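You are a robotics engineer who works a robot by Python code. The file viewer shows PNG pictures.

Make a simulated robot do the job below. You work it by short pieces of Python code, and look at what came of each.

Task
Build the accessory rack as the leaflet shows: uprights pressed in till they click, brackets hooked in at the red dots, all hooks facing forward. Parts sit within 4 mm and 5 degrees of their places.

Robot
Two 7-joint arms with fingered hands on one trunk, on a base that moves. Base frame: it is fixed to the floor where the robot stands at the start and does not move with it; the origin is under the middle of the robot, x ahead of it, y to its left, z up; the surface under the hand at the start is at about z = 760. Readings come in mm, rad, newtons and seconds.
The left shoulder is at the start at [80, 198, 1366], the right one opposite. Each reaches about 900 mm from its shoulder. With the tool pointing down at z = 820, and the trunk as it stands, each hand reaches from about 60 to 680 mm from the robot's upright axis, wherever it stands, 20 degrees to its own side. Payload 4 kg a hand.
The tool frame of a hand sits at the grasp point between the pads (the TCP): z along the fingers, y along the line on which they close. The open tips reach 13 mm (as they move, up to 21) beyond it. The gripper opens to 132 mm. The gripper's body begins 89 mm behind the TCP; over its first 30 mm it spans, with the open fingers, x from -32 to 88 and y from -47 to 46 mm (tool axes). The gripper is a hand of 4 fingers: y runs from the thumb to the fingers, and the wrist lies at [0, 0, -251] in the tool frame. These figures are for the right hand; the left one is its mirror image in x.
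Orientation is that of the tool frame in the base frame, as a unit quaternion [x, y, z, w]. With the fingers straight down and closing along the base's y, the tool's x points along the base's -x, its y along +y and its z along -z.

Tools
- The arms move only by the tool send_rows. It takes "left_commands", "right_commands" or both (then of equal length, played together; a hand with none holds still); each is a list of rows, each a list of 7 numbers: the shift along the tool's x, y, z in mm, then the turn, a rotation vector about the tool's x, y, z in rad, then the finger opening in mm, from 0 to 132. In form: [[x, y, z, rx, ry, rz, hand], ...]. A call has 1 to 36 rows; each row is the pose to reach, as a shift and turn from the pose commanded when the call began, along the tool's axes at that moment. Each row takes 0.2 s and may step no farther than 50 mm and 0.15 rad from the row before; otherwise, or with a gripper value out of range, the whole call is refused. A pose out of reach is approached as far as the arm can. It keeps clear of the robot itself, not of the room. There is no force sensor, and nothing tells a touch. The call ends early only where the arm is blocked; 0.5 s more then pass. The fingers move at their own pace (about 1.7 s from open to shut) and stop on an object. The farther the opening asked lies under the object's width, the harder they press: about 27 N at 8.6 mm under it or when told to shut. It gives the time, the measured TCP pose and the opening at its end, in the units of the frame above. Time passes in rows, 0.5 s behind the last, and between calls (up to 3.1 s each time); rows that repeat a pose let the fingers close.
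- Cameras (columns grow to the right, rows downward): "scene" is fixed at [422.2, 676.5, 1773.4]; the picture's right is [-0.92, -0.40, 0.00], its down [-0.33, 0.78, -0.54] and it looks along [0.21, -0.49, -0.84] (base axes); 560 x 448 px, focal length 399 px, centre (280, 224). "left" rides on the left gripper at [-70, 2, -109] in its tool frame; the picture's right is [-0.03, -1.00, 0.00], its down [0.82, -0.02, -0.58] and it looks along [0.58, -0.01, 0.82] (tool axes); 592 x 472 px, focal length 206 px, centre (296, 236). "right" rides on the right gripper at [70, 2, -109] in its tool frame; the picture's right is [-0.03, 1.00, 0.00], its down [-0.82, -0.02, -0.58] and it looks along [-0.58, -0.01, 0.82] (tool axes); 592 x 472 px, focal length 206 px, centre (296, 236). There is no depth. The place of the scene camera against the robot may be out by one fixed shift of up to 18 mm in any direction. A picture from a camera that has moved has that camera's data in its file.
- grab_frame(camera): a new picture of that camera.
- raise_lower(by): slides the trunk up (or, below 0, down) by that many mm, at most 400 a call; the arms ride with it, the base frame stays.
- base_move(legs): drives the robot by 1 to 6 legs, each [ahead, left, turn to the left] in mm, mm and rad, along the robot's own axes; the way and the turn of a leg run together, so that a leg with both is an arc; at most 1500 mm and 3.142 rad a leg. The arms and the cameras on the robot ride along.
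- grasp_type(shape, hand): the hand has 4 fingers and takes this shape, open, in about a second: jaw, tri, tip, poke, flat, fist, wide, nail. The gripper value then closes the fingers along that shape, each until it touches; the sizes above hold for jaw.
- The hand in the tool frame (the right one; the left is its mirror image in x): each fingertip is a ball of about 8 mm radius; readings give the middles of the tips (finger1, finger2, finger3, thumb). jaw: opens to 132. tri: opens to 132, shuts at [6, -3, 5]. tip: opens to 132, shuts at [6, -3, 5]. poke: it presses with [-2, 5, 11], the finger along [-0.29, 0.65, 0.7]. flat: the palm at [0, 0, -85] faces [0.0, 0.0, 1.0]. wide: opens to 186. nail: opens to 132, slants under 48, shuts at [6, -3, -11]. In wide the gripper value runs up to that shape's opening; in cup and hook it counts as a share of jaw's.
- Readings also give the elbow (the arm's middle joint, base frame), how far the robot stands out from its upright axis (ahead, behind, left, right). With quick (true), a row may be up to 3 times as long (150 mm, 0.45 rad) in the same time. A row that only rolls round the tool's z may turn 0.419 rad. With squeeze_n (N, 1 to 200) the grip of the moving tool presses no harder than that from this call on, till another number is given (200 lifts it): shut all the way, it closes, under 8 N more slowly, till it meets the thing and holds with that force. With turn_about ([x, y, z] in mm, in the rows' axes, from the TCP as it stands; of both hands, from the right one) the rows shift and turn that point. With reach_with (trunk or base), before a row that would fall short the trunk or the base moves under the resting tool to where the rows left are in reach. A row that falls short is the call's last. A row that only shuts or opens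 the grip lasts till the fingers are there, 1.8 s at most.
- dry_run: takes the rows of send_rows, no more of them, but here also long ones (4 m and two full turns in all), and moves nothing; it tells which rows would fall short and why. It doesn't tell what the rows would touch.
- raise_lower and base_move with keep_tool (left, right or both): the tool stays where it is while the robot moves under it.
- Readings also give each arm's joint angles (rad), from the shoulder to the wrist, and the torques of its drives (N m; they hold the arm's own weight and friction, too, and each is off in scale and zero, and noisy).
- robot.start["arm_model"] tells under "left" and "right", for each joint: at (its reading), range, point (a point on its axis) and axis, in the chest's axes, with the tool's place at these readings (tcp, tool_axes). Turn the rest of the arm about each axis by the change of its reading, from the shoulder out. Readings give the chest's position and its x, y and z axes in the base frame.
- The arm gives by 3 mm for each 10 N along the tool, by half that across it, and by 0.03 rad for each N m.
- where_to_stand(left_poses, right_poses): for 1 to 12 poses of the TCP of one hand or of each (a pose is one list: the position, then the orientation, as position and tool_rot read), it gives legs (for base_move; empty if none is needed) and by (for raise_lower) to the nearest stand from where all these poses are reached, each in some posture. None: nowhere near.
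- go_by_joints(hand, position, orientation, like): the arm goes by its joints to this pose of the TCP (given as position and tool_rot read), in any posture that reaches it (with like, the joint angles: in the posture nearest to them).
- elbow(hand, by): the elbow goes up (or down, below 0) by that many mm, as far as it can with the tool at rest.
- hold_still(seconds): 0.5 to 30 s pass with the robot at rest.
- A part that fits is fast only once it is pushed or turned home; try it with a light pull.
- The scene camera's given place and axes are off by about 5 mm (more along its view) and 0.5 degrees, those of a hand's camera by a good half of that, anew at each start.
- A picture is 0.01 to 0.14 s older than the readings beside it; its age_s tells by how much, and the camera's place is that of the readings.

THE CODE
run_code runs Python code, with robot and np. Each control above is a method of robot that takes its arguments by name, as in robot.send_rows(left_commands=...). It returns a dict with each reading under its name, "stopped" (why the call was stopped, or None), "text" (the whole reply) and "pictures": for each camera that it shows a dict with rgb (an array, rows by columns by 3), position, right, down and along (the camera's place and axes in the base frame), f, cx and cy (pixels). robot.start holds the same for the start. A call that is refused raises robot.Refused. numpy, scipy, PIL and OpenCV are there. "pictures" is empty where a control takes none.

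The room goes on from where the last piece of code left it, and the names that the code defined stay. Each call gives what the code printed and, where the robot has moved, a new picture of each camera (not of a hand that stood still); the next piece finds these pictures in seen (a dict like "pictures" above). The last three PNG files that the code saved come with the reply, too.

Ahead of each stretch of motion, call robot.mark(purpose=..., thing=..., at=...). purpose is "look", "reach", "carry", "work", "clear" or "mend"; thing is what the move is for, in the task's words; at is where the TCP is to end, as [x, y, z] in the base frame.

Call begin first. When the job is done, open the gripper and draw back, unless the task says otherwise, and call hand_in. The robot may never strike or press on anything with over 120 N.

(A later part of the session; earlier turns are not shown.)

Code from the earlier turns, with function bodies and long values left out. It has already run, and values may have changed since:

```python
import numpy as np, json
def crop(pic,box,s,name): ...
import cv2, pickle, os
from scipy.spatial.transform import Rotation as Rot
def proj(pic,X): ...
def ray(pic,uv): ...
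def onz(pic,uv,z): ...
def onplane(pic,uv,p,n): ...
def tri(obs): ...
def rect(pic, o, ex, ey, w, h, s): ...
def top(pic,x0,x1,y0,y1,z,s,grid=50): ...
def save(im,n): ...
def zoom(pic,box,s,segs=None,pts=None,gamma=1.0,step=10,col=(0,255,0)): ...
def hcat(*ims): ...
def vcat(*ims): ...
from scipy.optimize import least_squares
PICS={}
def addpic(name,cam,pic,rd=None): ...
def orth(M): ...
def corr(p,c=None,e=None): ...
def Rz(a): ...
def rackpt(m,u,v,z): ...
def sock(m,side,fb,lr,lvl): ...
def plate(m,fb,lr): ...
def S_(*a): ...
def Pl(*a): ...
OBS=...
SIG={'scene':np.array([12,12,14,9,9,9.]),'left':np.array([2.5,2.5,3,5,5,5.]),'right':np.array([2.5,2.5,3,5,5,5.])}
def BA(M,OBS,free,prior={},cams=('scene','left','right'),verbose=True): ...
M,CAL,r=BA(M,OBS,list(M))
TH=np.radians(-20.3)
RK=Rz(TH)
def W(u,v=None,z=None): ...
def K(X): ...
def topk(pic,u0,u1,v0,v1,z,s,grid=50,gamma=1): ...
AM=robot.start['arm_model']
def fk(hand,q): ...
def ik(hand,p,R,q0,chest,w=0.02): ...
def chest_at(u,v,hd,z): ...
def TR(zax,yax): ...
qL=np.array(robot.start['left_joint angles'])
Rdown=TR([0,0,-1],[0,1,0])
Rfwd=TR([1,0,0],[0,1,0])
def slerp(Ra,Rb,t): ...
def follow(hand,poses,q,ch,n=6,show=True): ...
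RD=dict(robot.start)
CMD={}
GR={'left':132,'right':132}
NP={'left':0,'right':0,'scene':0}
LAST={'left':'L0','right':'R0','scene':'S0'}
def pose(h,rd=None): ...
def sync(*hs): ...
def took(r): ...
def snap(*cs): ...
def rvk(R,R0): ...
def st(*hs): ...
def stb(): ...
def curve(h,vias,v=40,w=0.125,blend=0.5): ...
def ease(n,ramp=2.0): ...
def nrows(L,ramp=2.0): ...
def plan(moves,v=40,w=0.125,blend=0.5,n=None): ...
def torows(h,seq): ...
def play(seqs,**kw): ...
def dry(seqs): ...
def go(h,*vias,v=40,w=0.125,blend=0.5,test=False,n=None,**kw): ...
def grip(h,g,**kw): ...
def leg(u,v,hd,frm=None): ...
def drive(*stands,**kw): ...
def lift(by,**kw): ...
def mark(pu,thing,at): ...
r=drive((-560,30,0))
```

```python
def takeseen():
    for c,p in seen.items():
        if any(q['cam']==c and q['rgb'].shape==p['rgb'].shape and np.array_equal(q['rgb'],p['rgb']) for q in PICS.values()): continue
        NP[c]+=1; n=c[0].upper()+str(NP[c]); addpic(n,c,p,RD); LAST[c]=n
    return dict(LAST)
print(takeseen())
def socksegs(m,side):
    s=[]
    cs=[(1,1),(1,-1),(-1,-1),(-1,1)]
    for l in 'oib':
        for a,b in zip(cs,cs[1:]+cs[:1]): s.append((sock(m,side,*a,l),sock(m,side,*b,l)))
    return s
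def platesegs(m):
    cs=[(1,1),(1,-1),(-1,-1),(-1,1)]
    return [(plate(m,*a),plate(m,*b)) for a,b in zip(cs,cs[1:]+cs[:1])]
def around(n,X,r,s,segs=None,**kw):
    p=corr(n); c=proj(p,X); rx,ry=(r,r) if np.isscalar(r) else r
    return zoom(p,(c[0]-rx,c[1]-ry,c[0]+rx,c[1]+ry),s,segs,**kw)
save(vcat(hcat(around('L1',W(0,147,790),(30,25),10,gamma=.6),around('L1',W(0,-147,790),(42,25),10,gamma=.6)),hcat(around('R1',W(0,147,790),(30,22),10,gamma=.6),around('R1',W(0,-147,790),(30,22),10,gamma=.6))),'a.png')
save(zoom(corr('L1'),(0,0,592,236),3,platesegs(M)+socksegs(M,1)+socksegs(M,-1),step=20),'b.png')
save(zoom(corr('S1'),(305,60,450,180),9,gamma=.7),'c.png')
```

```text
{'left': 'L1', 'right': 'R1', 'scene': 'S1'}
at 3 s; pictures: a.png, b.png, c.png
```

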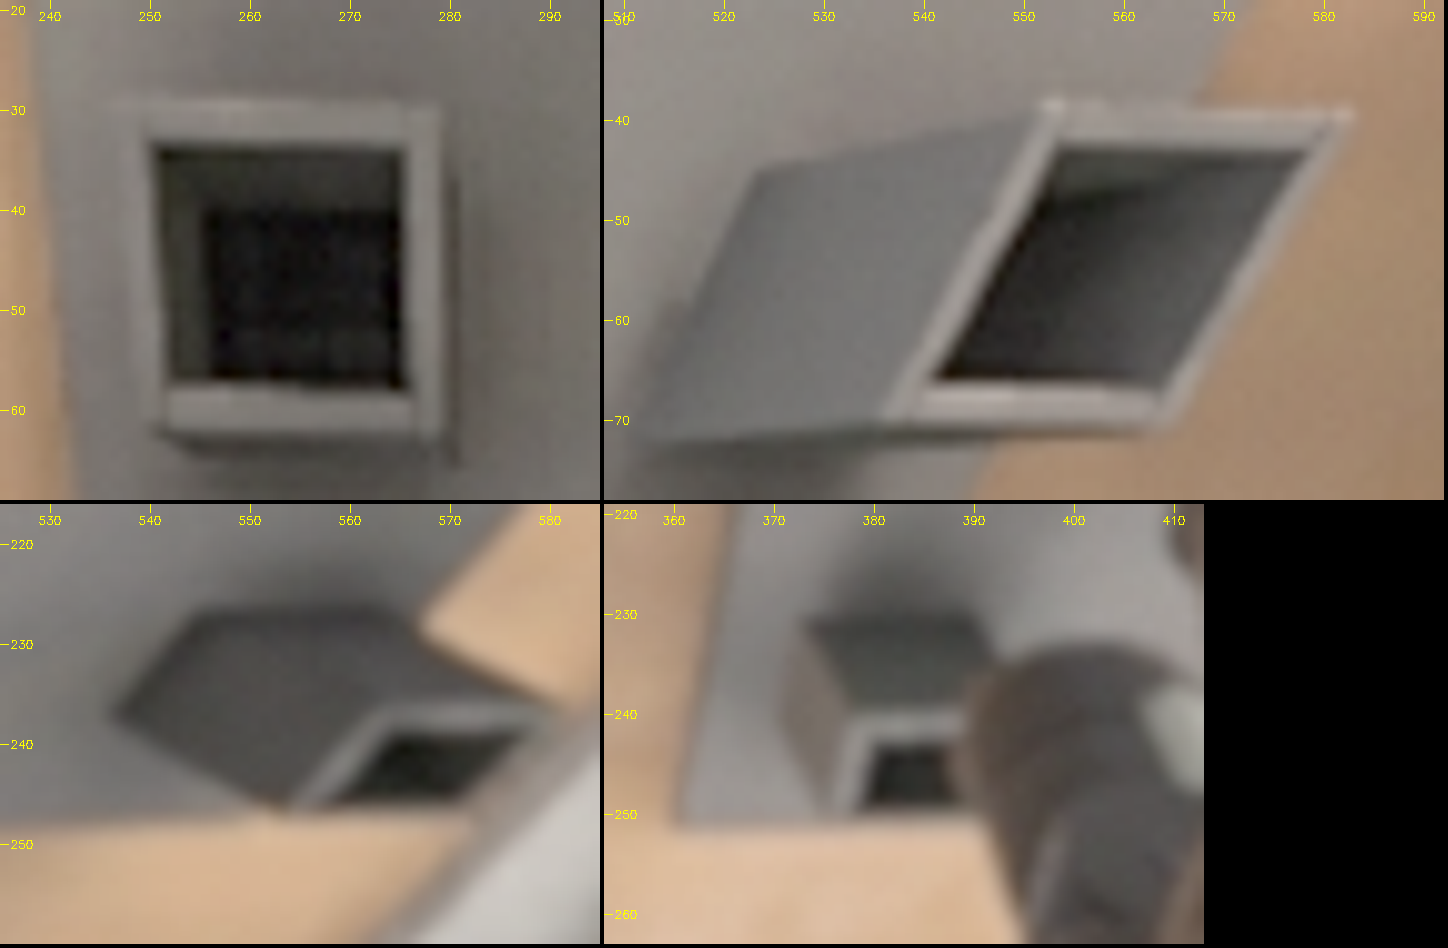

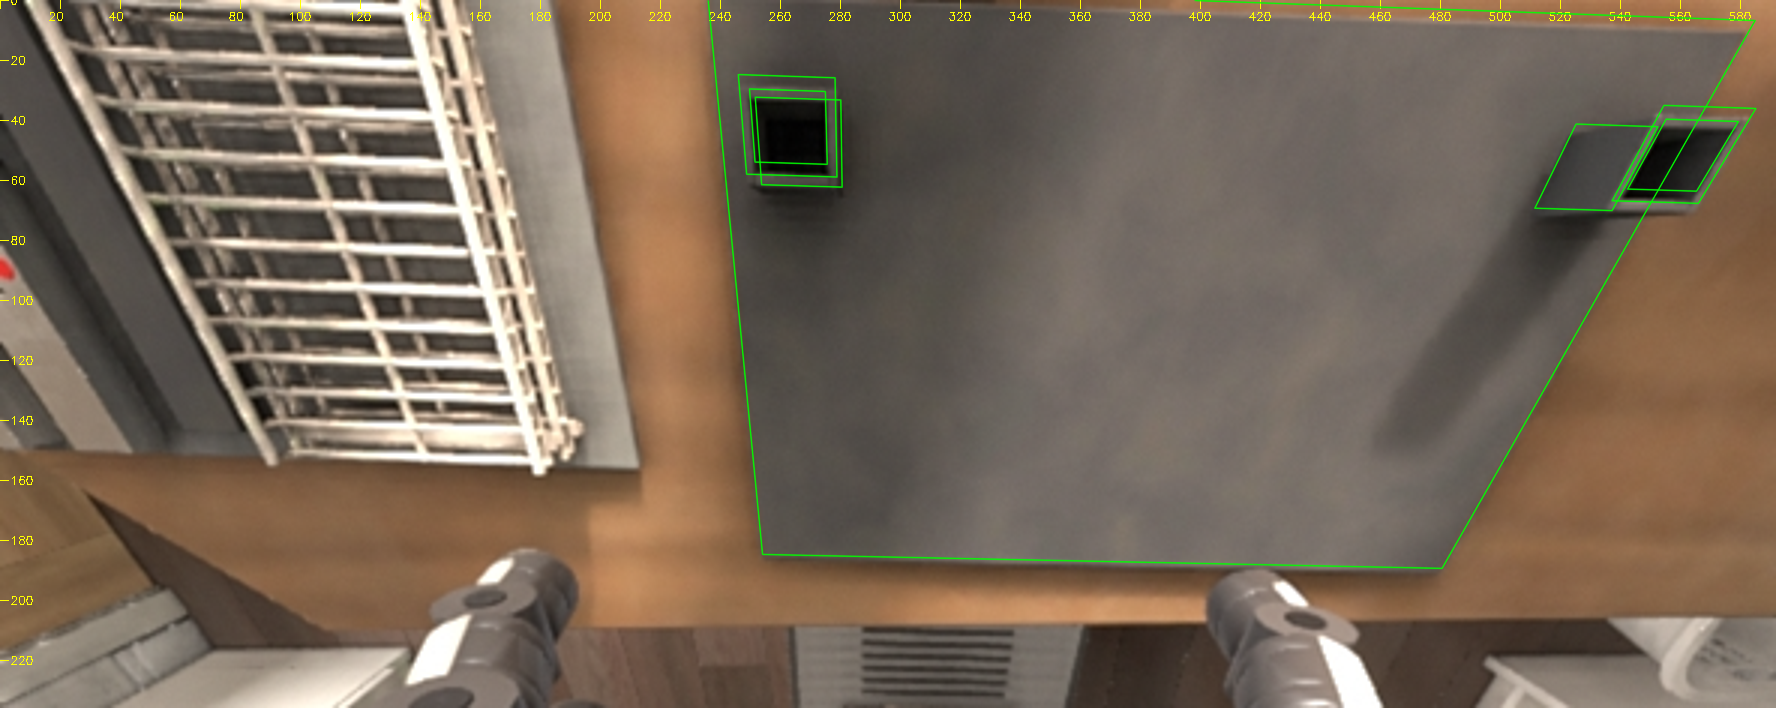

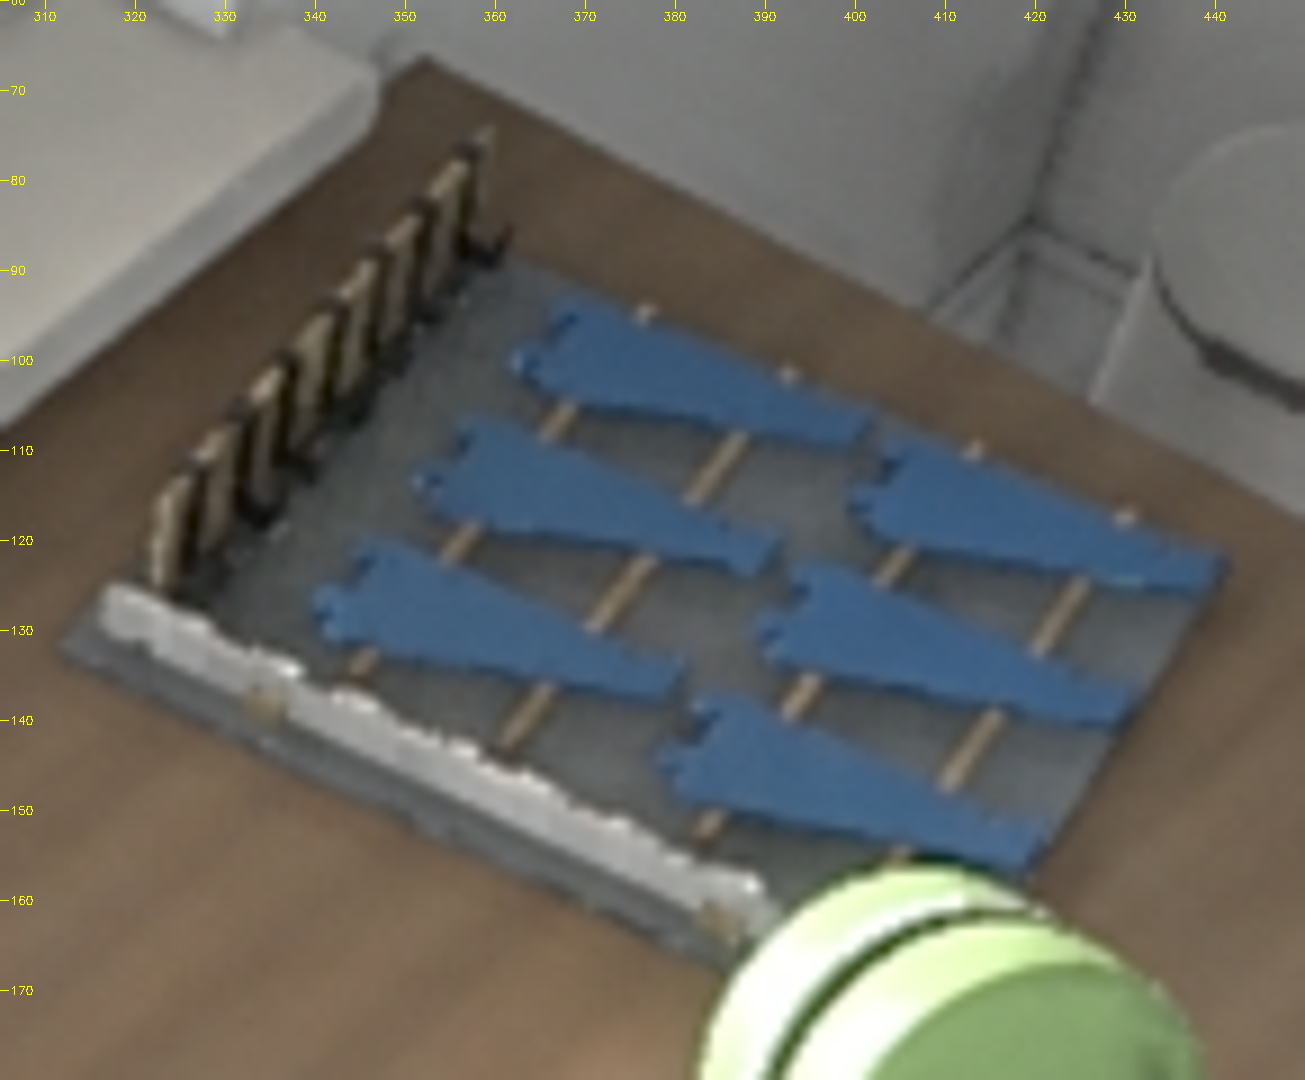

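```python
from scipy.ndimage import map_coordinates, gaussian_filter1d
for k,uv in [((1,1,1,'i'),(250.3,33.7)),((1,1,-1,'i'),(275.5,34)),((1,-1,-1,'i'),(276,58.2)),((1,-1,1,'i'),(251.8,57.4)),((1,1,-1,'o'),(279,29.5)),((1,-1,-1,'o'),(279.2,62.7)),
 ((-1,1,1,'i'),(553.3,42.7)),((-1,1,-1,'i'),(578.8,43.1)),((-1,-1,-1,'i'),(563.7,66.7)),((-1,-1,1,'i'),(540.2,66.1)),((-1,1,1,'o'),(552,37.8)),((-1,1,-1,'o'),(583.7,38.6)),((-1,-1,-1,'o'),(565,71)),((-1,-1,1,'o'),(535.2,70.3)),((-1,1,1,'b'),(523.3,45.3))]: OBS.append(('L1',S_(*k),uv,.4))
for k,uv in [((1,-1,-1,'b'),(544,226.7)),((1,1,-1,'b'),(536,237.3)),((1,-1,-1,'o'),(563.5,236.3)),((1,-1,-1,'i'),(564.5,238.8)),((1,-1,1,'i'),(578.5,238.5)),((1,1,-1,'i'),(557,245.8)),
 ((-1,-1,-1,'b'),(373,230.3)),((-1,-1,1,'b'),(390,230)),((-1,-1,-1,'o'),(377.3,239.8)),((-1,-1,-1,'i'),(379.8,242.8)),((-1,1,-1,'i'),(378.3,249.5))]: OBS.append(('R1',S_(*k),uv,.6))
OBS+=[('L1',Pl(-1,1),(254.3,185.2),.7),('L1',Pl(-1,-1),(480.5,190),.7),('L1',Pl(1,-1),(583,11),.8),('R1',Pl(1,-1),(360,251),.6),('R1',Pl(-1,-1),(382,140),.8)]
EP={}   # per-picture pose corrections
ESIG=np.array([.35,.35,.35,1.2,1.2,1.2])
def cp(n): return corr(PICS[n],None,EP.get(n))
def around(n,X,r,s,segs=None,**kw):
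    p=cp(n); c=proj(p,X); rx,ry=(r,r) if np.isscalar(r) else r
    return zoom(p,(c[0]-rx,c[1]-ry,c[0]+rx,c[1]+ry),s,segs,**kw)
def linedist(p,A,B,uvs):
    n=np.cross(A-p['position'],B-p['position']); a,b,c=n@p['right'],n@p['down'],n@p['along']
    uvs=np.atleast_2d(uvs)
    return (a*(uvs[:,0]-p['cx'])+b*(uvs[:,1]-p['cy'])+c*p['f'])/np.hypot(a,b)
def BA(M,OBS,free,prior={},cams=('scene','left','right'),pp=True,verbose=True,commit=False):
    names=sorted(set(o[0] for o in OBS)); pn=[n for n in names if PICS[n]['cam']!='scene'] if pp is True else list(pp or [])
    nf=len(free); nc=nf+6*len(cams)
    def un(x):
        m=dict(M); m.update(zip(free,x)); cal=dict(CAL); ep=dict(EP)
        for i,c in enumerate(cams): cal[c]=x[nf+6*i:nf+6*i+6]
        for i,n in enumerate(pn): ep[n]=x[nc+6*i:nc+6*i+6]
        return m,cal,ep
    cache={}
    def ev(f,m,key):
        k=(id(f),key)
        if k not in cache: cache[k]=f(m)
        return cache[k]
    def res(x,split=False):
        m,cal,ep=un(x); c_={n:corr(PICS[n],cal[PICS[n]['cam']],ep.get(n)) for n in names}; r=[]; key=x[:nf].tobytes()
        if len(cache)>20000: cache.clear()
        for n,f,uv,s in OBS:
            X=ev(f,m,key)
            r.append(linedist(c_[n],X[0],X[1],uv)/s if isinstance(X,tuple) else (proj(c_[n],X)-uv)/s)
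        if split: return r
        r=[np.concatenate(r)]; r[0]=np.sign(r[0])*np.sqrt(2*2.25*(np.sqrt(1+r[0]**2/2.25)-1))
        r+=[cal[c]/SIG[c] for c in cams]+[ep[n]/ESIG for n in pn]+[[(m[k]-v[0])/v[1]] for k,v in prior.items()]
        return np.concatenate(r)
    x0=np.concatenate([[M[k] for k in free]]+[CAL[c] for c in cams]+[EP.get(n,np.zeros(6)) for n in pn]).astype(float)
    s=least_squares(res,x0,method='lm',x_scale='jac',max_nfev=40*len(x0)); m,cal,ep=un(s.x)
    sd=np.sqrt(np.diag(np.linalg.pinv(s.jac.T@s.jac)))
    rs=res(s.x,True)
    if verbose:
        print(' '.join('%s=%.2f(%.2f)'%(k,m[k],d) for k,d in zip(free,sd)))
        for i,c in enumerate(cams): print(c,cal[c],'sd',sd[nf+6*i:nf+6*i+6])
        print('rms',{n:round(float(np.sqrt(np.mean(np.concatenate([r for r,o in zip(rs,OBS) if o[0]==n])**2))),2) for n in names})
    if commit: CAL.update(cal); EP.update(ep)
    return m,rs
M,rs=BA(M,OBS,list(M),commit=True); print(EP)
save(vcat(hcat(around('L1',W(0,147,790),(30,25),10,socksegs(M,1),gamma=.6),around('L1',W(0,-147,790),(42,25),10,socksegs(M,-1),gamma=.6)),hcat(around('L0',W(0,147,790),(30,22),10,socksegs(M,1),gamma=.6),around('R0',W(0,-147,790),(30,22),10,socksegs(M,-1),gamma=.6))),'a.png')
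```

```text
ox=448.35(1.51) oy=50.19(1.41) th=-20.04(0.17) S=298.55(1.25) a=24.22(0.20) b=30.96(0.25) t=3.25(0.11) zp=766.00(2.47) zs=797.42(2.38) pb=38.64(0.38) pf=157.82(0.86) pw=356.75(1.60)
scene [-0.6  10.37 -0.96 -5.47 -3.46 -7.3 ] sd [6.59 6.97 6.41 6.11 5.94 4.36]
left [-0.44 -1.67 -1.86  2.14  1.3  -0.09] sd [1.5  1.7  2.01 2.84 2.61 2.9 ]
right [ 0.59 -1.97 -2.23  6.29 -1.29 -4.38] sd [2.24 2.01 2.17 4.05 3.13 2.81]
rms {'L0': 0.82, 'L1': 0.92, 'R0': 1.03, 'R1': 1.01, 'S0': 0.65}
{'L0': array([-0.04, -0.14, -0.14, -0.59,  0.23,  0.16]), 'L1': array([ 0.13,  0.12,  0.14,  0.38, -0.52, -0.12]), 'R0': array([-0.04,  0.12,  0.18,  0.91, -0.07,  0.38]), 'R1': array([-0.04, -0.1 , -0.18, -0.89,  0.8 , -0.21])}
at 3 s; pictures: a.png
```

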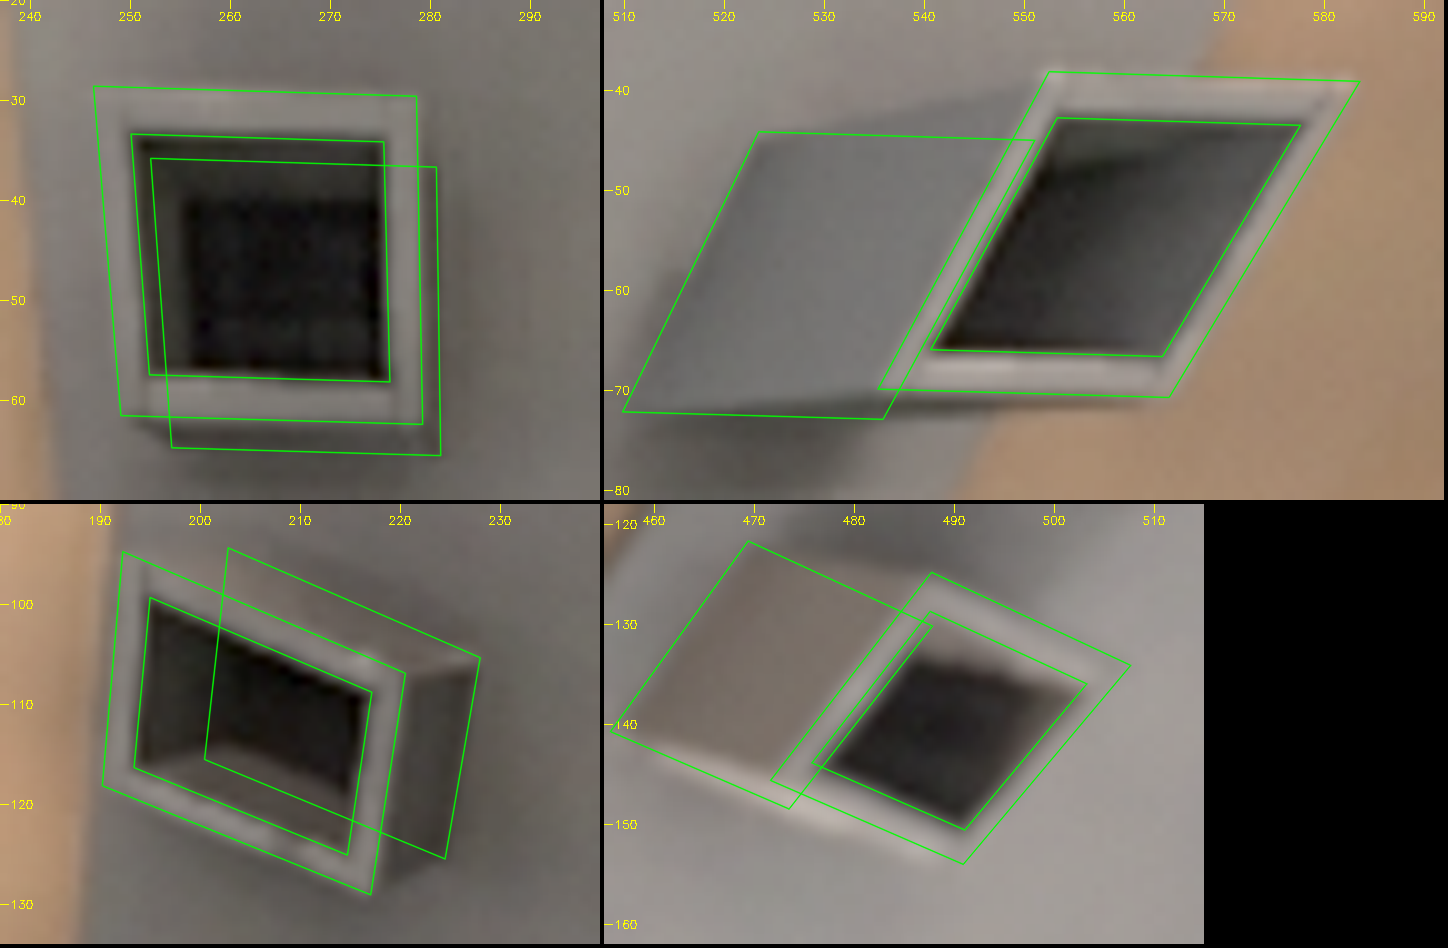

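```python
O=np.array([M['ox'],M['oy'],0]); TH=np.radians(M['th']); RK=Rz(TH); U,V,Z=RK.T
Rdown=TR([0,0,-1],[0,1,0]); Rfwd=TR([1,0,0],[0,1,0])
go('left',(W(-5,460,940),Rdown,44),test=True)
```

```text
12 rows: every row is in reach
left fingertips at the last pose, as now bent (base frame): [[643.0, 547.0, 937.0], [609.0, 560.0, 937.0], [558.0, 421.0, 937.0], [592.0, 408.0, 937.0]]
at 3 s; pictures: scene
```

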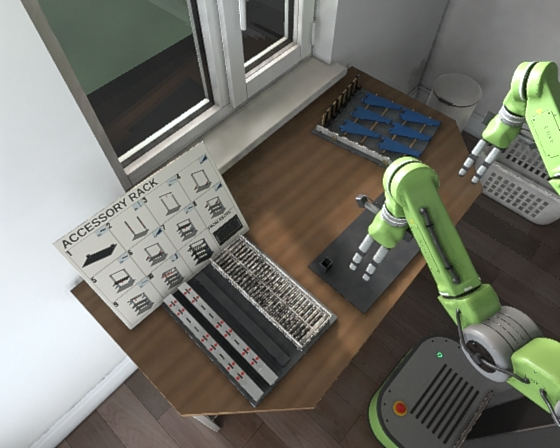

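```python
mark('reach','upright',W(-5,460,785))
r=go('left',(W(-5,460,940),Rdown,40)); print(r['pictures'].keys()); st('left'); stb()
if 'left' not in r['pictures']: snap('left')
lift(-76); snap('left','right','scene'); st(); stb(); print(RD['left_fingertips'])
save(hcat(zoom(cp('L2'),(100,0,500,300),2,step=20),zoom(cp(LAST['left']),(100,0,500,300),2,step=20)),'a.png')
```

```text
dict_keys([])
left at [ -5.26 459.41 942.3 ] -cmd [-0.26 -0.59  2.3 ] rot-cmd [-0.13  0.09 -0.25] w 39.9 q [ 0.46  0.35  0.68  0.8   2.3   2.29 -2.87]
base [-558.43   31.17] hd -0.1 chest z 1370.1 t 6.0 {'left': 'L1', 'right': 'R1', 'scene': 'S1'}
left at [ -6.04 460.08 865.4 ] -cmd [0. 0. 0.] rot-cmd [0. 0. 0.] w 39.9 q [ 0.46  0.35  0.65  0.82  2.3   2.3  -2.87]
right at [-144.33 -296.7   887.2 ] -cmd [0. 0. 0.] rot-cmd [0. 0. 0.] w 132.0 q [ 0.37 -0.37  1.03  1.4   1.85  2.86 -0.09]
base [-558.43   31.17] hd -0.2 chest z 1295.8 t 7.4 {'left': 'L3', 'right': 'R2', 'scene': 'S2'}
[[-18.0, 28.0, 5.5], [18.1, 27.8, 5.2], [17.5, -27.7, 5.0], [-17.9, -27.4, 5.4]]
at 7 s; pictures: scene, right, left, a.png
```

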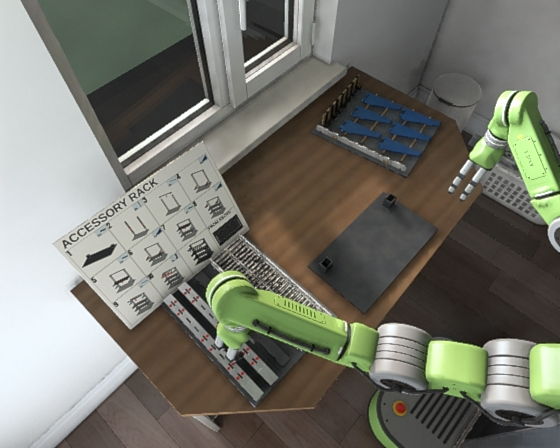

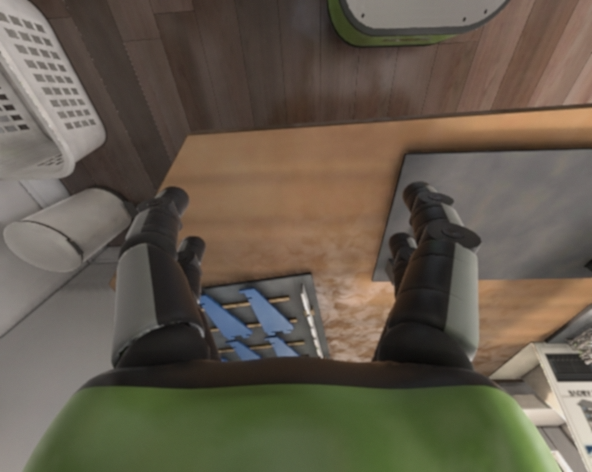

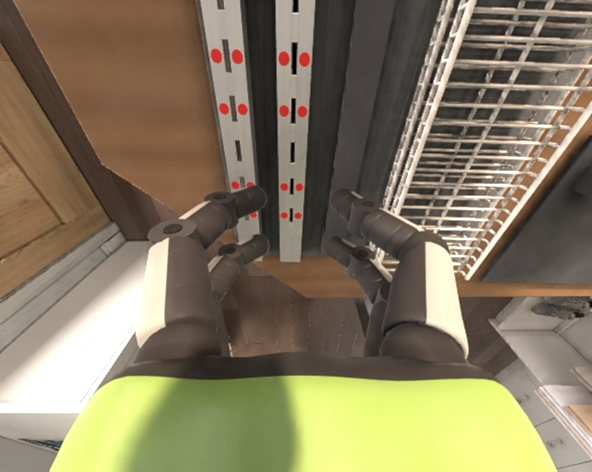

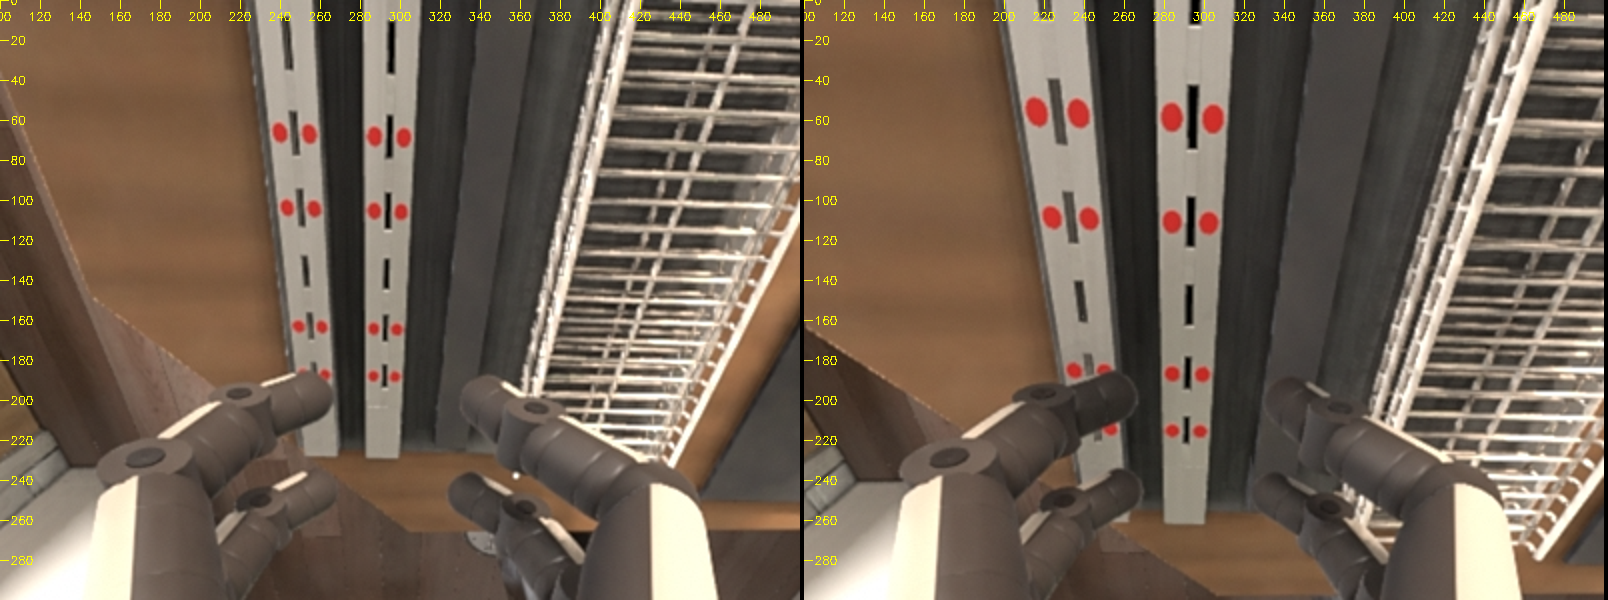

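```python
from scipy import ndimage as ndi
def reddots(n,minarea=3):
    im=PICS[n]['rgb'].astype(float); red=im[...,0]-(im[...,1]+im[...,2])/2
    rel=red/(im[...,0]+20)
    lab,k=ndi.label((rel>0.42)&(red>45)&(np.abs(im[...,1]-im[...,2])<0.22*im[...,0])); out=[]
    for i in range(1,k+1):
        m=lab==i
        if m.sum()<minarea or m.sum()>3000: continue
        d=ndi.binary_dilation(m,iterations=2); ring=ndi.binary_dilation(d,iterations=1)&~d
        w=np.clip(red-np.median(red[ring]),0,None)*d; w=np.clip(w/np.percentile(w[m],75),0,1); w[w<.2]=0
        yy,xx=np.nonzero(w); ww=w[yy,xx]
        out.append([(xx*ww).sum()/ww.sum()+.5,(yy*ww).sum()/ww.sum()+.5,ww.sum()])
    return np.array(out)
# upright local coords: (h along from bottom, s to the left (v), d out of the slotted face)
def lyB(m,k,h,s,d=0):
    a=np.radians(m[k+'a']); return W(m[k+'u']+h*np.cos(a)-s*np.sin(a),m[k+'v']+h*np.sin(a)+s*np.cos(a),m['uz']+d)
def sloth(m,i): return m['h9']+(9-i)*m['pitch']
M.update(Au=-108,Av=508,Aa=0,Bu=-108,Bv=461,Ba=0,uz=781,h9=67,pitch=32,ds=7.5,uw=25,uL=350)
for n in ['L2','L3','S0']:
    d=reddots(n); print(n,len(d))
    X=np.array([K(onz(cp(n),a[:2],781)) for a in d]); print(np.c_[d,X[:,:2]].round(1)[:26])
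```

```text
L2 16
[[ 239.9   66.2   55.2   85.9  518.6]
 [ 254.6   66.9   55.1   85.8  503.6]
 [ 287.4   68.1   57.4   85.6  470.3]
 [ 301.9   68.7   54.9   85.5  455.4]
 [ 243.6  103.7   42.1   53.7  518.7]
 [ 257.1  104.3   42.8   53.6  503.9]
 [ 287.2  105.3   43.4   53.4  470.5]
 [ 300.6  105.9   43.2   53.2  455.6]
 [ 249.3  163.1   30.3  -10.7  519.3]
 [ 261.   163.4   28.5  -10.8  504.4]
 [ 286.9  164.2   28.8  -11.   470.9]
 [ 298.5  164.6   28.7  -11.2  456. ]
 [ 262.7  187.1   22.8  -42.8  504.4]
 [ 286.7  187.9   24.4  -43.2  471.3]
 [ 297.5  188.3   24.7  -43.5  456.3]
 [ 558.7  273.8  118.8 -198.5  -31.7]]
L3 15
[[216.4  55.8 120.9  85.3 519.5]
 [237.3  56.6 119.3  85.2 504.6]
 [284.   58.5 116.8  84.9 471.2]
 [304.6  59.3 118.7  84.8 456.3]
 [224.  108.6  83.5  53.1 519.8]
 [242.6 109.3  81.8  53.  504.9]
 [284.  110.8  82.6  52.7 471.5]
 [302.5 111.4  82.9  52.6 456.5]
 [235.2 185.3  46.3 -11.4 520.3]
 [249.7 184.2  28.9  -9.9 505.8]
 [284.2 186.7  46.4 -11.7 472. ]
 [299.3 187.2  46.2 -11.9 457.1]
 [253.5 215.   32.7 -44.5 505.4]
 [284.2 215.2  35.8 -43.9 472.4]
 [298.1 215.6  35.2 -44.  457.4]]
S0 2
[[ 406.7  348.4   53.5 -289.5  184.2]
 [ 237.8  378.1    9.7  -42.2  517.4]]
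at 7 s; pictures: none, as the robot has not moved
```

```python
save(zoom(cp('L3'),(180,130,400,280),7,gamma=.8),'a.png')
save(zoom(cp('L3'),(190,0,400,130),7,gamma=.8),'b.png')
save(zoom(cp('L3'),(370,0,592,290),5,gamma=1.2),'c.png')
```

```text
at 7 s; pictures: a.png, b.png, c.png
```

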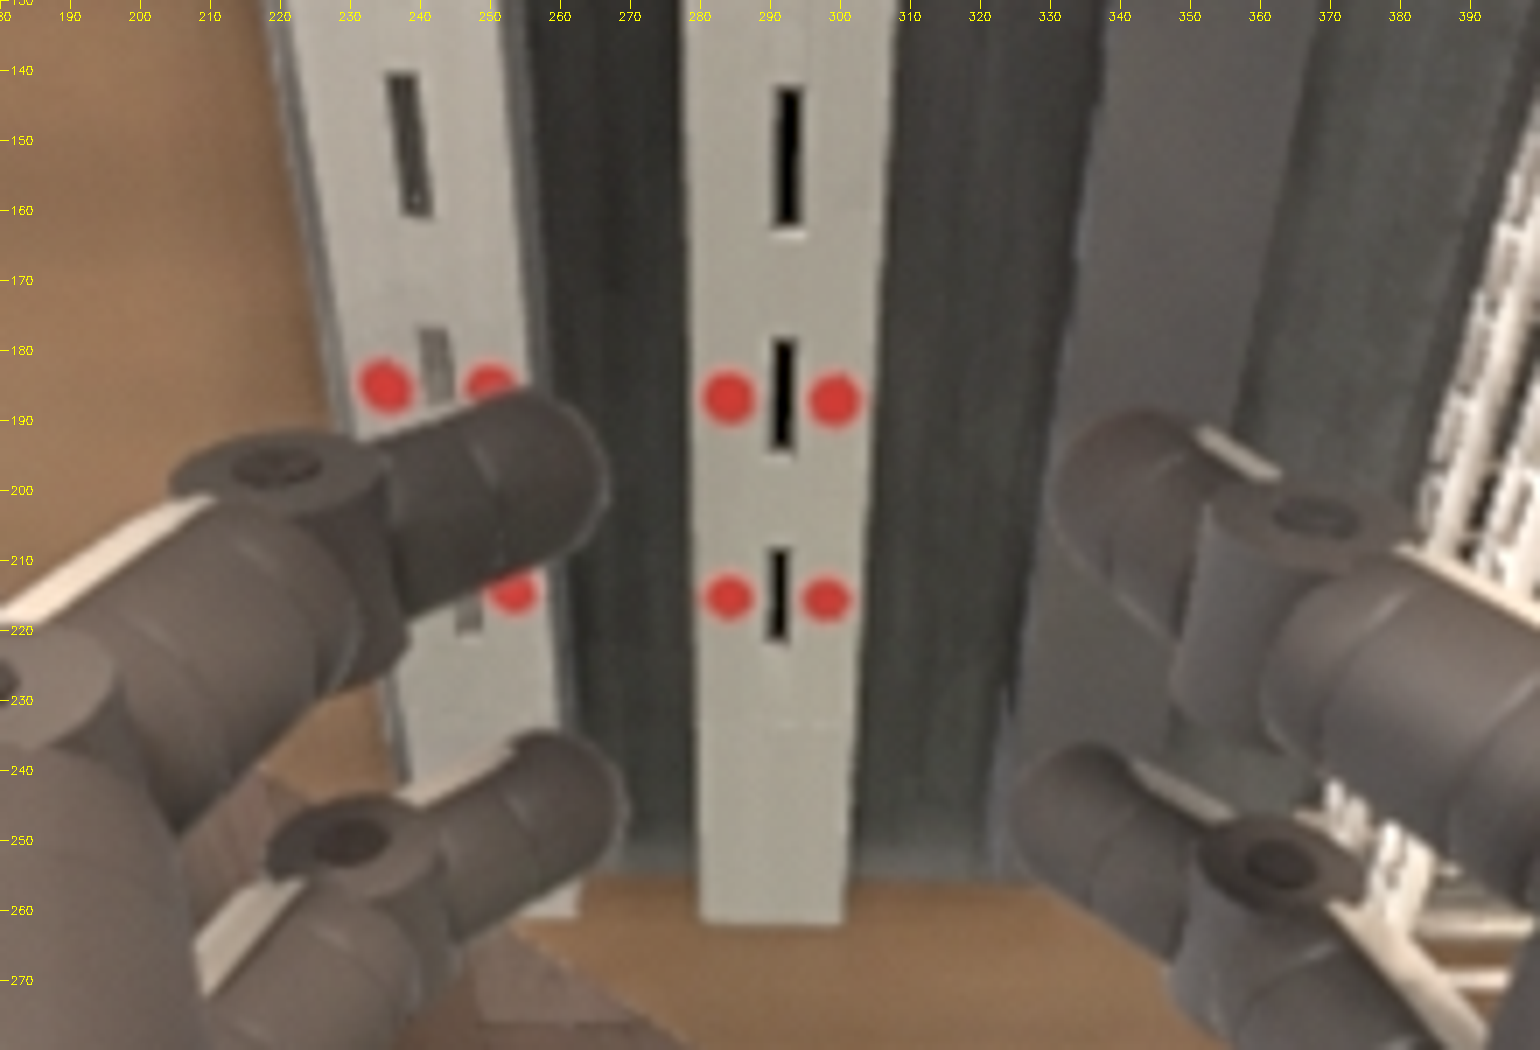

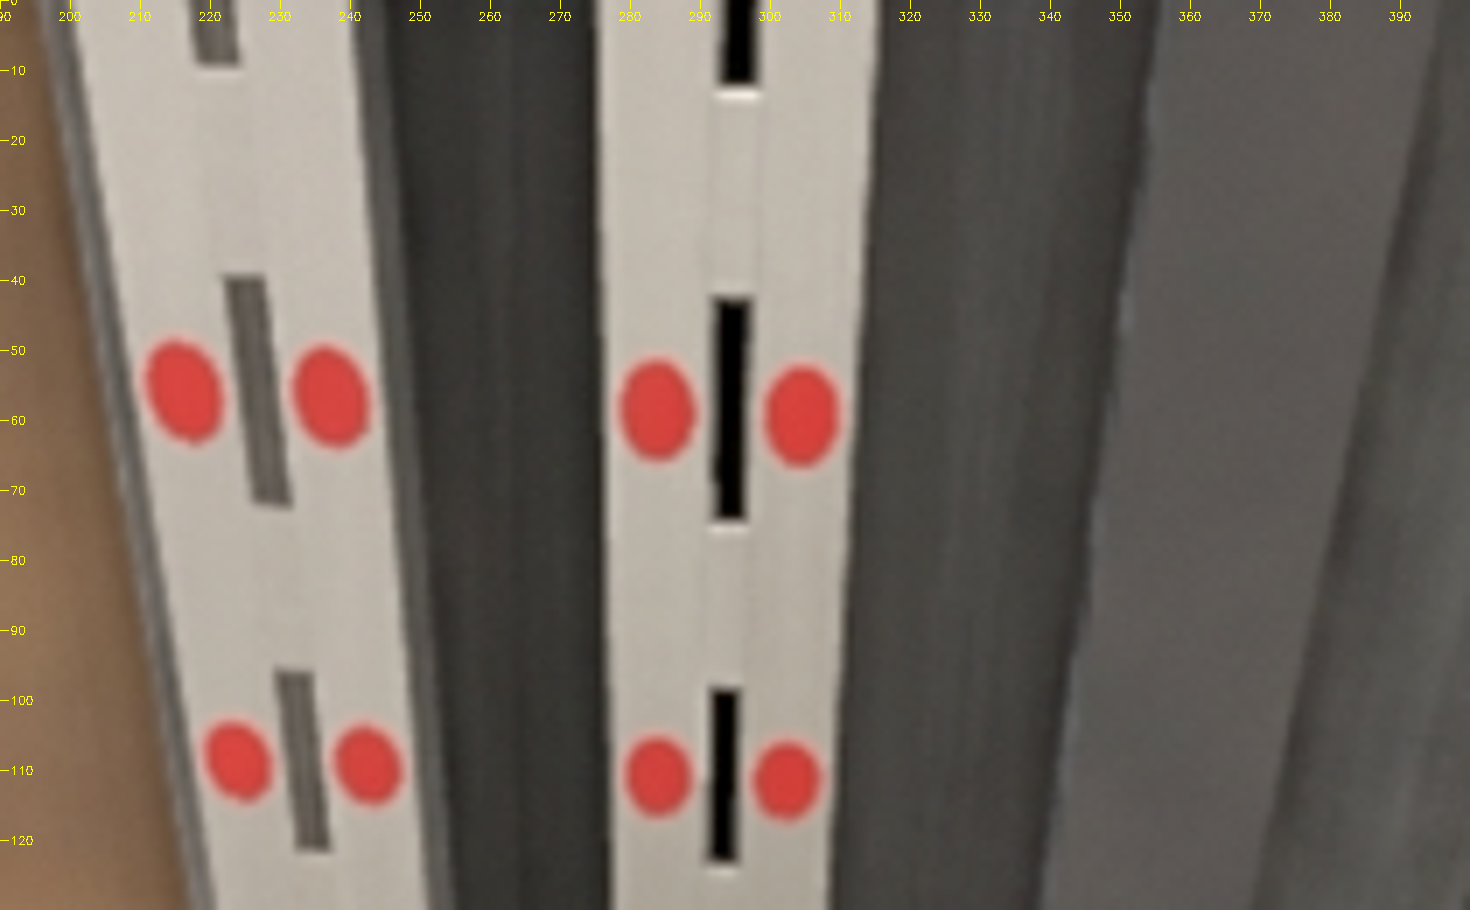

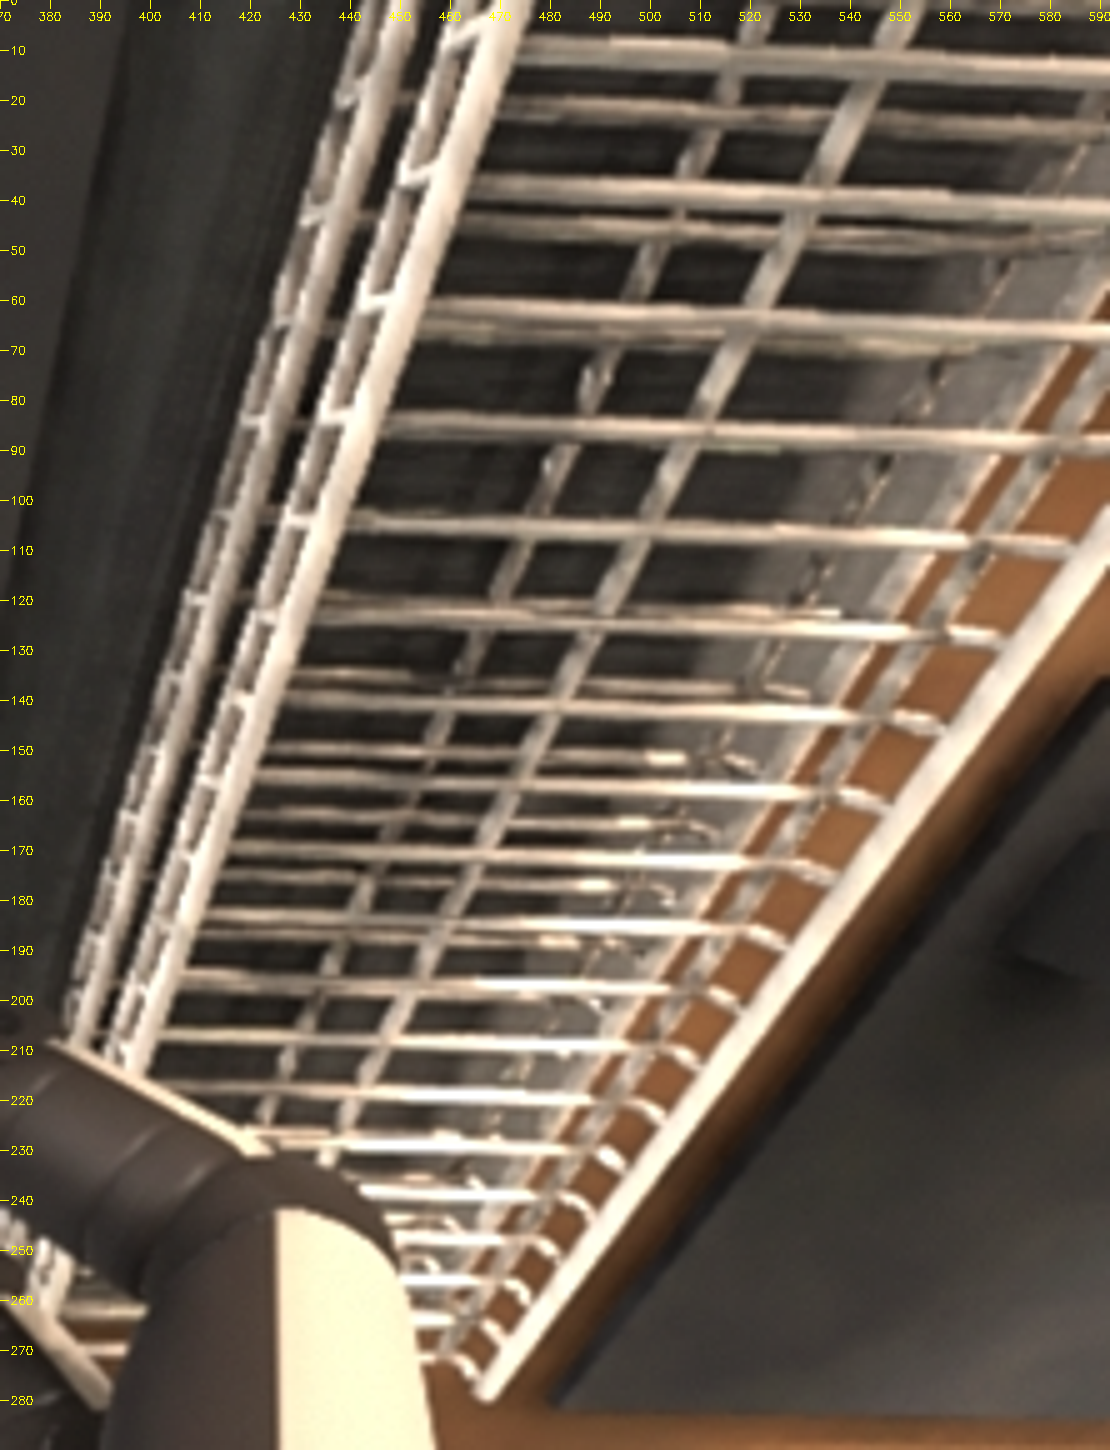

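```python
def edge(n,A,B,rng=1.5,pol=0,t0=.1,t1=.9,chan=None,minpts=3,pic=None):
    p=pic or cp(n); im=p['rgb'].astype(float)
    a,b=proj(p,A),proj(p,B); L=np.linalg.norm(b-a); d=(b-a)/L; nr=np.array([-d[1],d[0]])
    ts=np.arange(t0*L,t1*L+1e-6,1.0); ss=np.arange(-rng-2,rng+2.01,.125)
    c=a+ts[:,None]*d; ok=(c[:,0]>3)&(c[:,0]<im.shape[1]-3)&(c[:,1]>3)&(c[:,1]<im.shape[0]-3); c=c[ok]; ts=ts[ok]
    if len(ts)<minpts: return None
    G=c[:,None,:]+ss[None,:,None]*nr
    ims=[im@np.array(chan)] if chan is not None else [im[...,i] for i in range(3)]
    g=np.stack([gaussian_filter1d(gaussian_filter1d(map_coordinates(x,[G[...,1]-.5,G[...,0]-.5],order=3,mode='nearest'),4,axis=1,order=1),1.0,axis=0) for x in ims],-1)
    mag=np.linalg.norm(g,axis=-1) if pol==0 else pol*g.mean(-1)
    mag=np.where(np.abs(ss)<=rng,mag,-1e9); j=mag.argmax(1); off=ss[j]; good=(np.abs(off)<rng-.1)&(mag.max(1)>.15)
    if good.sum()<minpts: return None
    t,o=ts[good],off[good]; co=[0,np.median(o)]
    for _ in range(8):
        w=1/(1+((o-np.polyval(co,t))/.35)**2)
        co=np.polyfit(t,o,1,w=np.sqrt(w)) if len(t)>8 else [0,(o*w).sum()/w.sum()]
    tt=np.percentile(t,[15,85]); return a+tt[:,None]*d+np.polyval(co,tt)[:,None]*nr
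def addedge(lst,n,f,m,s=.25,**kw):
    A,B=f(m); e=edge(n,A,B,**kw)
    if e is not None: lst.append((n,f,e,s))
    return e
M.update(Au=-110,Av=512.5,Aa=-.3,Bu=-110,Bv=464.5,Ba=-.3)
DF={(k,i,s):(lambda m,k=k,i=i,s=s:lyB(m,k,sloth(m,i),s*m['ds'])) for k in 'AB' for i in (1,2,5,6,8,9) for s in (1,-1)}
UO=[]
for n in ['L2','L3']:
    d=reddots(n)
    for key,f in DF.items():
        if key[0]=='A' and key[1]>=8 and not(n=='L2' and key[1]==8): continue
        q=proj(cp(n),f(M)); j=np.linalg.norm(d[:,:2]-q,axis=1).argmin()
        if np.linalg.norm(d[j,:2]-q)<4: UO.append((n,f,d[j,:2],.15))
# scene dots by local centroid
im=PICS['S0']['rgb'].astype(float); red=im[...,0]-(im[...,1]+im[...,2])/2
def cen(red,q,r=2.2):
    for _ in range(6):
        yy,xx=np.mgrid[int(q[1])-4:int(q[1])+5,int(q[0])-4:int(q[0])+5]
        w=np.clip(red[yy,xx]-10,0,None)*np.exp(-((xx+.5-q[0])**2+(yy+.5-q[1])**2)/(2*(r*.7)**2))
        q=np.array([((xx+.5)*w).sum(),((yy+.5)*w).sum()])/w.sum()
    return q
for key,f in DF.items():
    q0=proj(cp('S0'),f(M)); q=cen(red,q0); UO.append(('S0',f,q,.25))
    if key[1] in(1,9): print(key,q-q0)
Mk=list(M)
for n in ['L2','L3']:
    for s in (1,-1):
        addedge(UO,n,lambda m,s=s:(lyB(m,'B',50,s*m['uw']/2),lyB(m,'B',210,s*m['uw']/2)),M,rng=2.5)
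        addedge(UO,n,lambda m,s=s:(lyB(m,'B',0,s*m['uw2']/2),lyB(m,'B',30,s*m['uw2']/2)),dict(M,uw2=25),rng=2.5)
    addedge(UO,n,lambda m:(lyB(m,'B',0,10),lyB(m,'B',0,-10)),M,rng=2.5)
M['uw2']=25
UF=['Au','Av','Aa','Bu','Bv','Ba','uz','h9','pitch','ds','uw','uw2']; PF=['ox','oy','th','S','a','b','t','zp','zs','pb','pf','pw']
M,rs=BA(M,OBS+UO,PF+UF,commit=True); print(EP)
def totool(n,uv,x):
    p=cp(n); R=PICS[n]['R']; t=PICS[n]['tcp']; X=onplane(p,uv,t+R[:,0]*x,R[:,0]); return R.T@(X-t)
for uv in [(219.5,196.5),(368,204),(172,228)]: print(uv,totool('L3',uv,-26))
for uv in [(229.5,250.5),(363,253.5)]: print(uv,totool('L3',uv,10))
p=PICS['L3']; save(zoom(cp('L3'),(140,160,420,290),5,pts=[p['tcp']+p['R']@(t+np.array([0,dy,0])) for t in p['tips'] for dy in(-8,0,8)],gamma=.8),'a.png')
```

```text
('A', 1, 1) [ 0.53 -0.76]
('A', 1, -1) [ 0.5  -0.68]
('A', 9, 1) [ 0.53 -0.99]
('A', 9, -1) [ 0.41 -0.74]
('B', 1, 1) [ 0.55 -0.58]
('B', 1, -1) [ 0.43 -0.48]
('B', 9, 1) [ 0.53 -0.79]
('B', 9, -1) [ 0.43 -0.67]
ox=448.12(1.49) oy=49.92(1.37) th=-19.98(0.14) S=299.22(0.95) a=24.27(0.19) b=31.03(0.23) t=3.25(0.11) zp=765.07(2.29) zs=796.60(2.24) pb=38.70(0.37) pf=158.29(0.70) pw=357.69(1.22) Au=-110.65(1.67) Av=512.46(1.49) Aa=-0.37(0.15) Bu=-110.93(1.65) Bv=464.35(1.48) Ba=-0.36(0.14) uz=782.03(2.40) h9=67.60(0.41) pitch=32.08(0.14) ds=7.42(0.04) uw=25.71(0.20) uw2=25.89(0.27)
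scene [ 0.18 10.98 -5.08 -5.03 -4.59 -6.61] sd [5.   5.7  2.88 5.   4.34 2.1 ]
left [ 0.04 -1.7  -1.9   1.34  1.15 -1.86] sd [1.43 1.66 1.99 2.08 2.28 2.32]
right [-0.51 -2.2  -2.23  6.38 -1.06 -5.13] sd [1.89 1.94 2.15 4.03 3.08 2.6 ]
rms {'L0': 0.84, 'L1': 0.92, 'L2': 0.28, 'L3': 0.28, 'R0': 1.03, 'R1': 1.0, 'S0': 0.47}
{'L0': array([ 0.01, -0.16, -0.19, -0.64,  0.03, -0.01]), 'L1': array([ 0.05,  0.18,  0.19,  0.4 , -0.28, -0.34]), 'R0': array([-0.01,  0.11,  0.17,  0.85, -0.17,  0.29]), 'R1': array([-0.08, -0.1 , -0.17, -0.81,  0.87, -0.08]), 'L2': array([-0.11,  0.31, -0.18,  0.84,  0.03, -0.11]), 'L3': array([ 0.14, -0.35,  0.19, -0.67, -0.07,  0.58])}
(219.5, 196.5) [-26.    40.33 -10.6 ]
(368, 204) [-26.   -36.69 -14.67]
(172, 228) [-26.    49.87 -41.4 ]
(229.5, 250.5) [ 10.    40.61 -11.08]
(363, 253.5) [ 10.   -42.93 -10.88]
at 7 s; pictures: a.png
```

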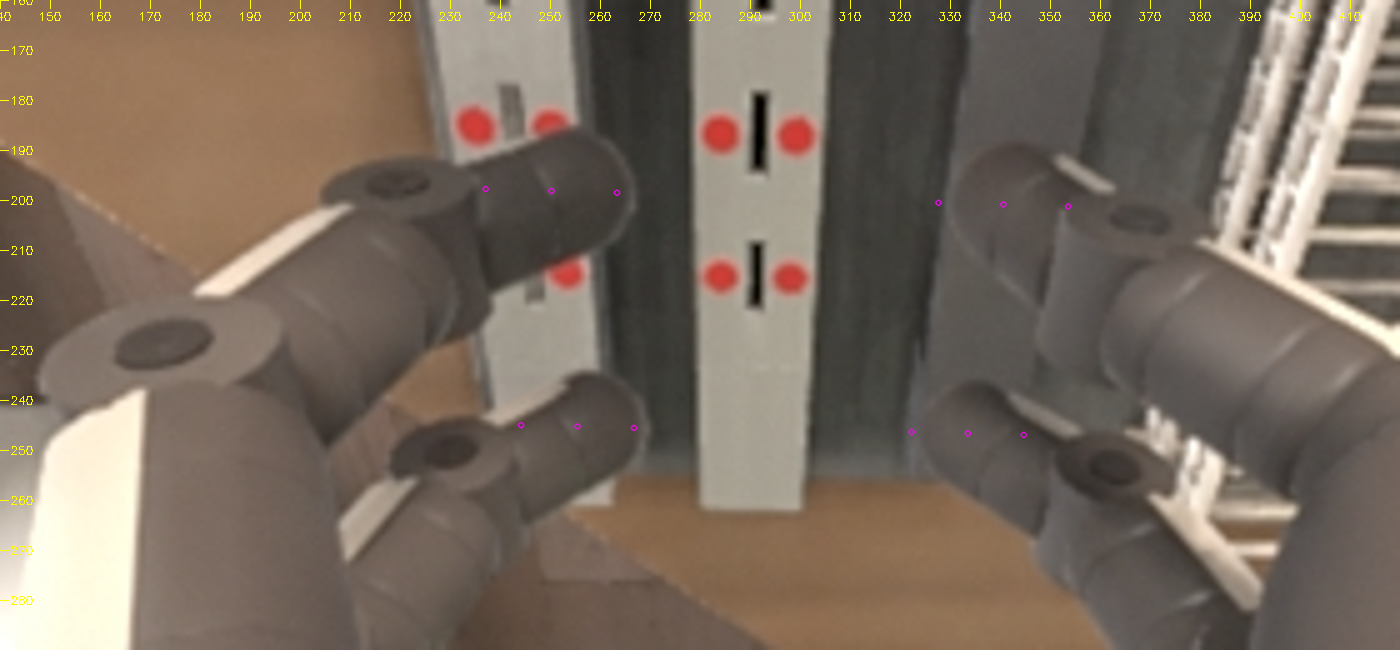

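```python
def tipnom(n):
    t=PICS[n]['tips'].copy(); w=np.abs(t[:,1]).mean()
    return np.c_[np.sign(t[:,0])*18,np.sign(t[:,1])*w,np.full(4,t[:,2].mean())]
def tipedges(n,i,guess=(0,0),span=65,rng=4):
    p=corr(n); t=tipnom(n)[i]; C=p['tcp']+p['R']@t
    op=abs(t[1])>60; ax=p['R']@np.array([0,-np.sign(t[1])*(0.15 if op else 0.6),0.9])
    d=C-p['position']; D=np.linalg.norm(d); d/=D; e1=ax-d*(ax@d); e1/=np.linalg.norm(e1); e2=np.cross(d,e1)
    im=p['rgb'].astype(float); out=[]; c=proj(p,C)+guess
    for a in np.radians(np.arange(-span,span+1,13)):
        q=proj(p,C+8*(np.cos(a)*e1+np.sin(a)*e2))+guess; nr=(q-c)/np.linalg.norm(q-c)
        ss=np.arange(-rng-2,rng+2.01,.125); tg=np.array([-nr[1],nr[0]])
        g=np.mean([np.stack([gaussian_filter1d(map_coordinates(im[...,k],[q[1]+o*tg[1]+ss*nr[1]-.5,q[0]+o*tg[0]+ss*nr[0]-.5],order=3),5,order=1) for k in range(3)],-1) for o in(-.7,0,.7)],0)
        mag=np.where(np.abs(ss)<=rng,np.linalg.norm(g,axis=1),0); j=mag.argmax()
        if mag[j]>1.2 and abs(ss[j])<rng-.2: out.append(q+ss[j]*nr)
    return np.array(out)
TIPO=[]; ims=[]
for n,g in [('L0',(3,0)),('L1',(3,0)),('L2',(3,0)),('L3',(3,0)),('R0',(0,0)),('R1',(0,0))]:
    row=[]
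    for i in range(4):
        e=tipedges(n,i,g); p=corr(n); c=proj(p,p['tcp']+p['R']@tipnom(n)[i]); b=[int(c[0])-22,int(c[1])-20,int(c[0])+22,int(c[1])+20]
        im=zoom(p,b,5,gamma=.7,step=1000)
        for q in e: cv2.circle(im,tuple(((q-b[:2])*5).astype(int).tolist()),1,(0,255,0),-1)
        row.append(im)
        if len(e): TIPO.append((n,i,e))
    ims.append(hcat(*row))
save(hcat(vcat(*ims[:3]),vcat(*ims[3:])),'a.png')
```

```text
at 7 s; pictures: a.png
```

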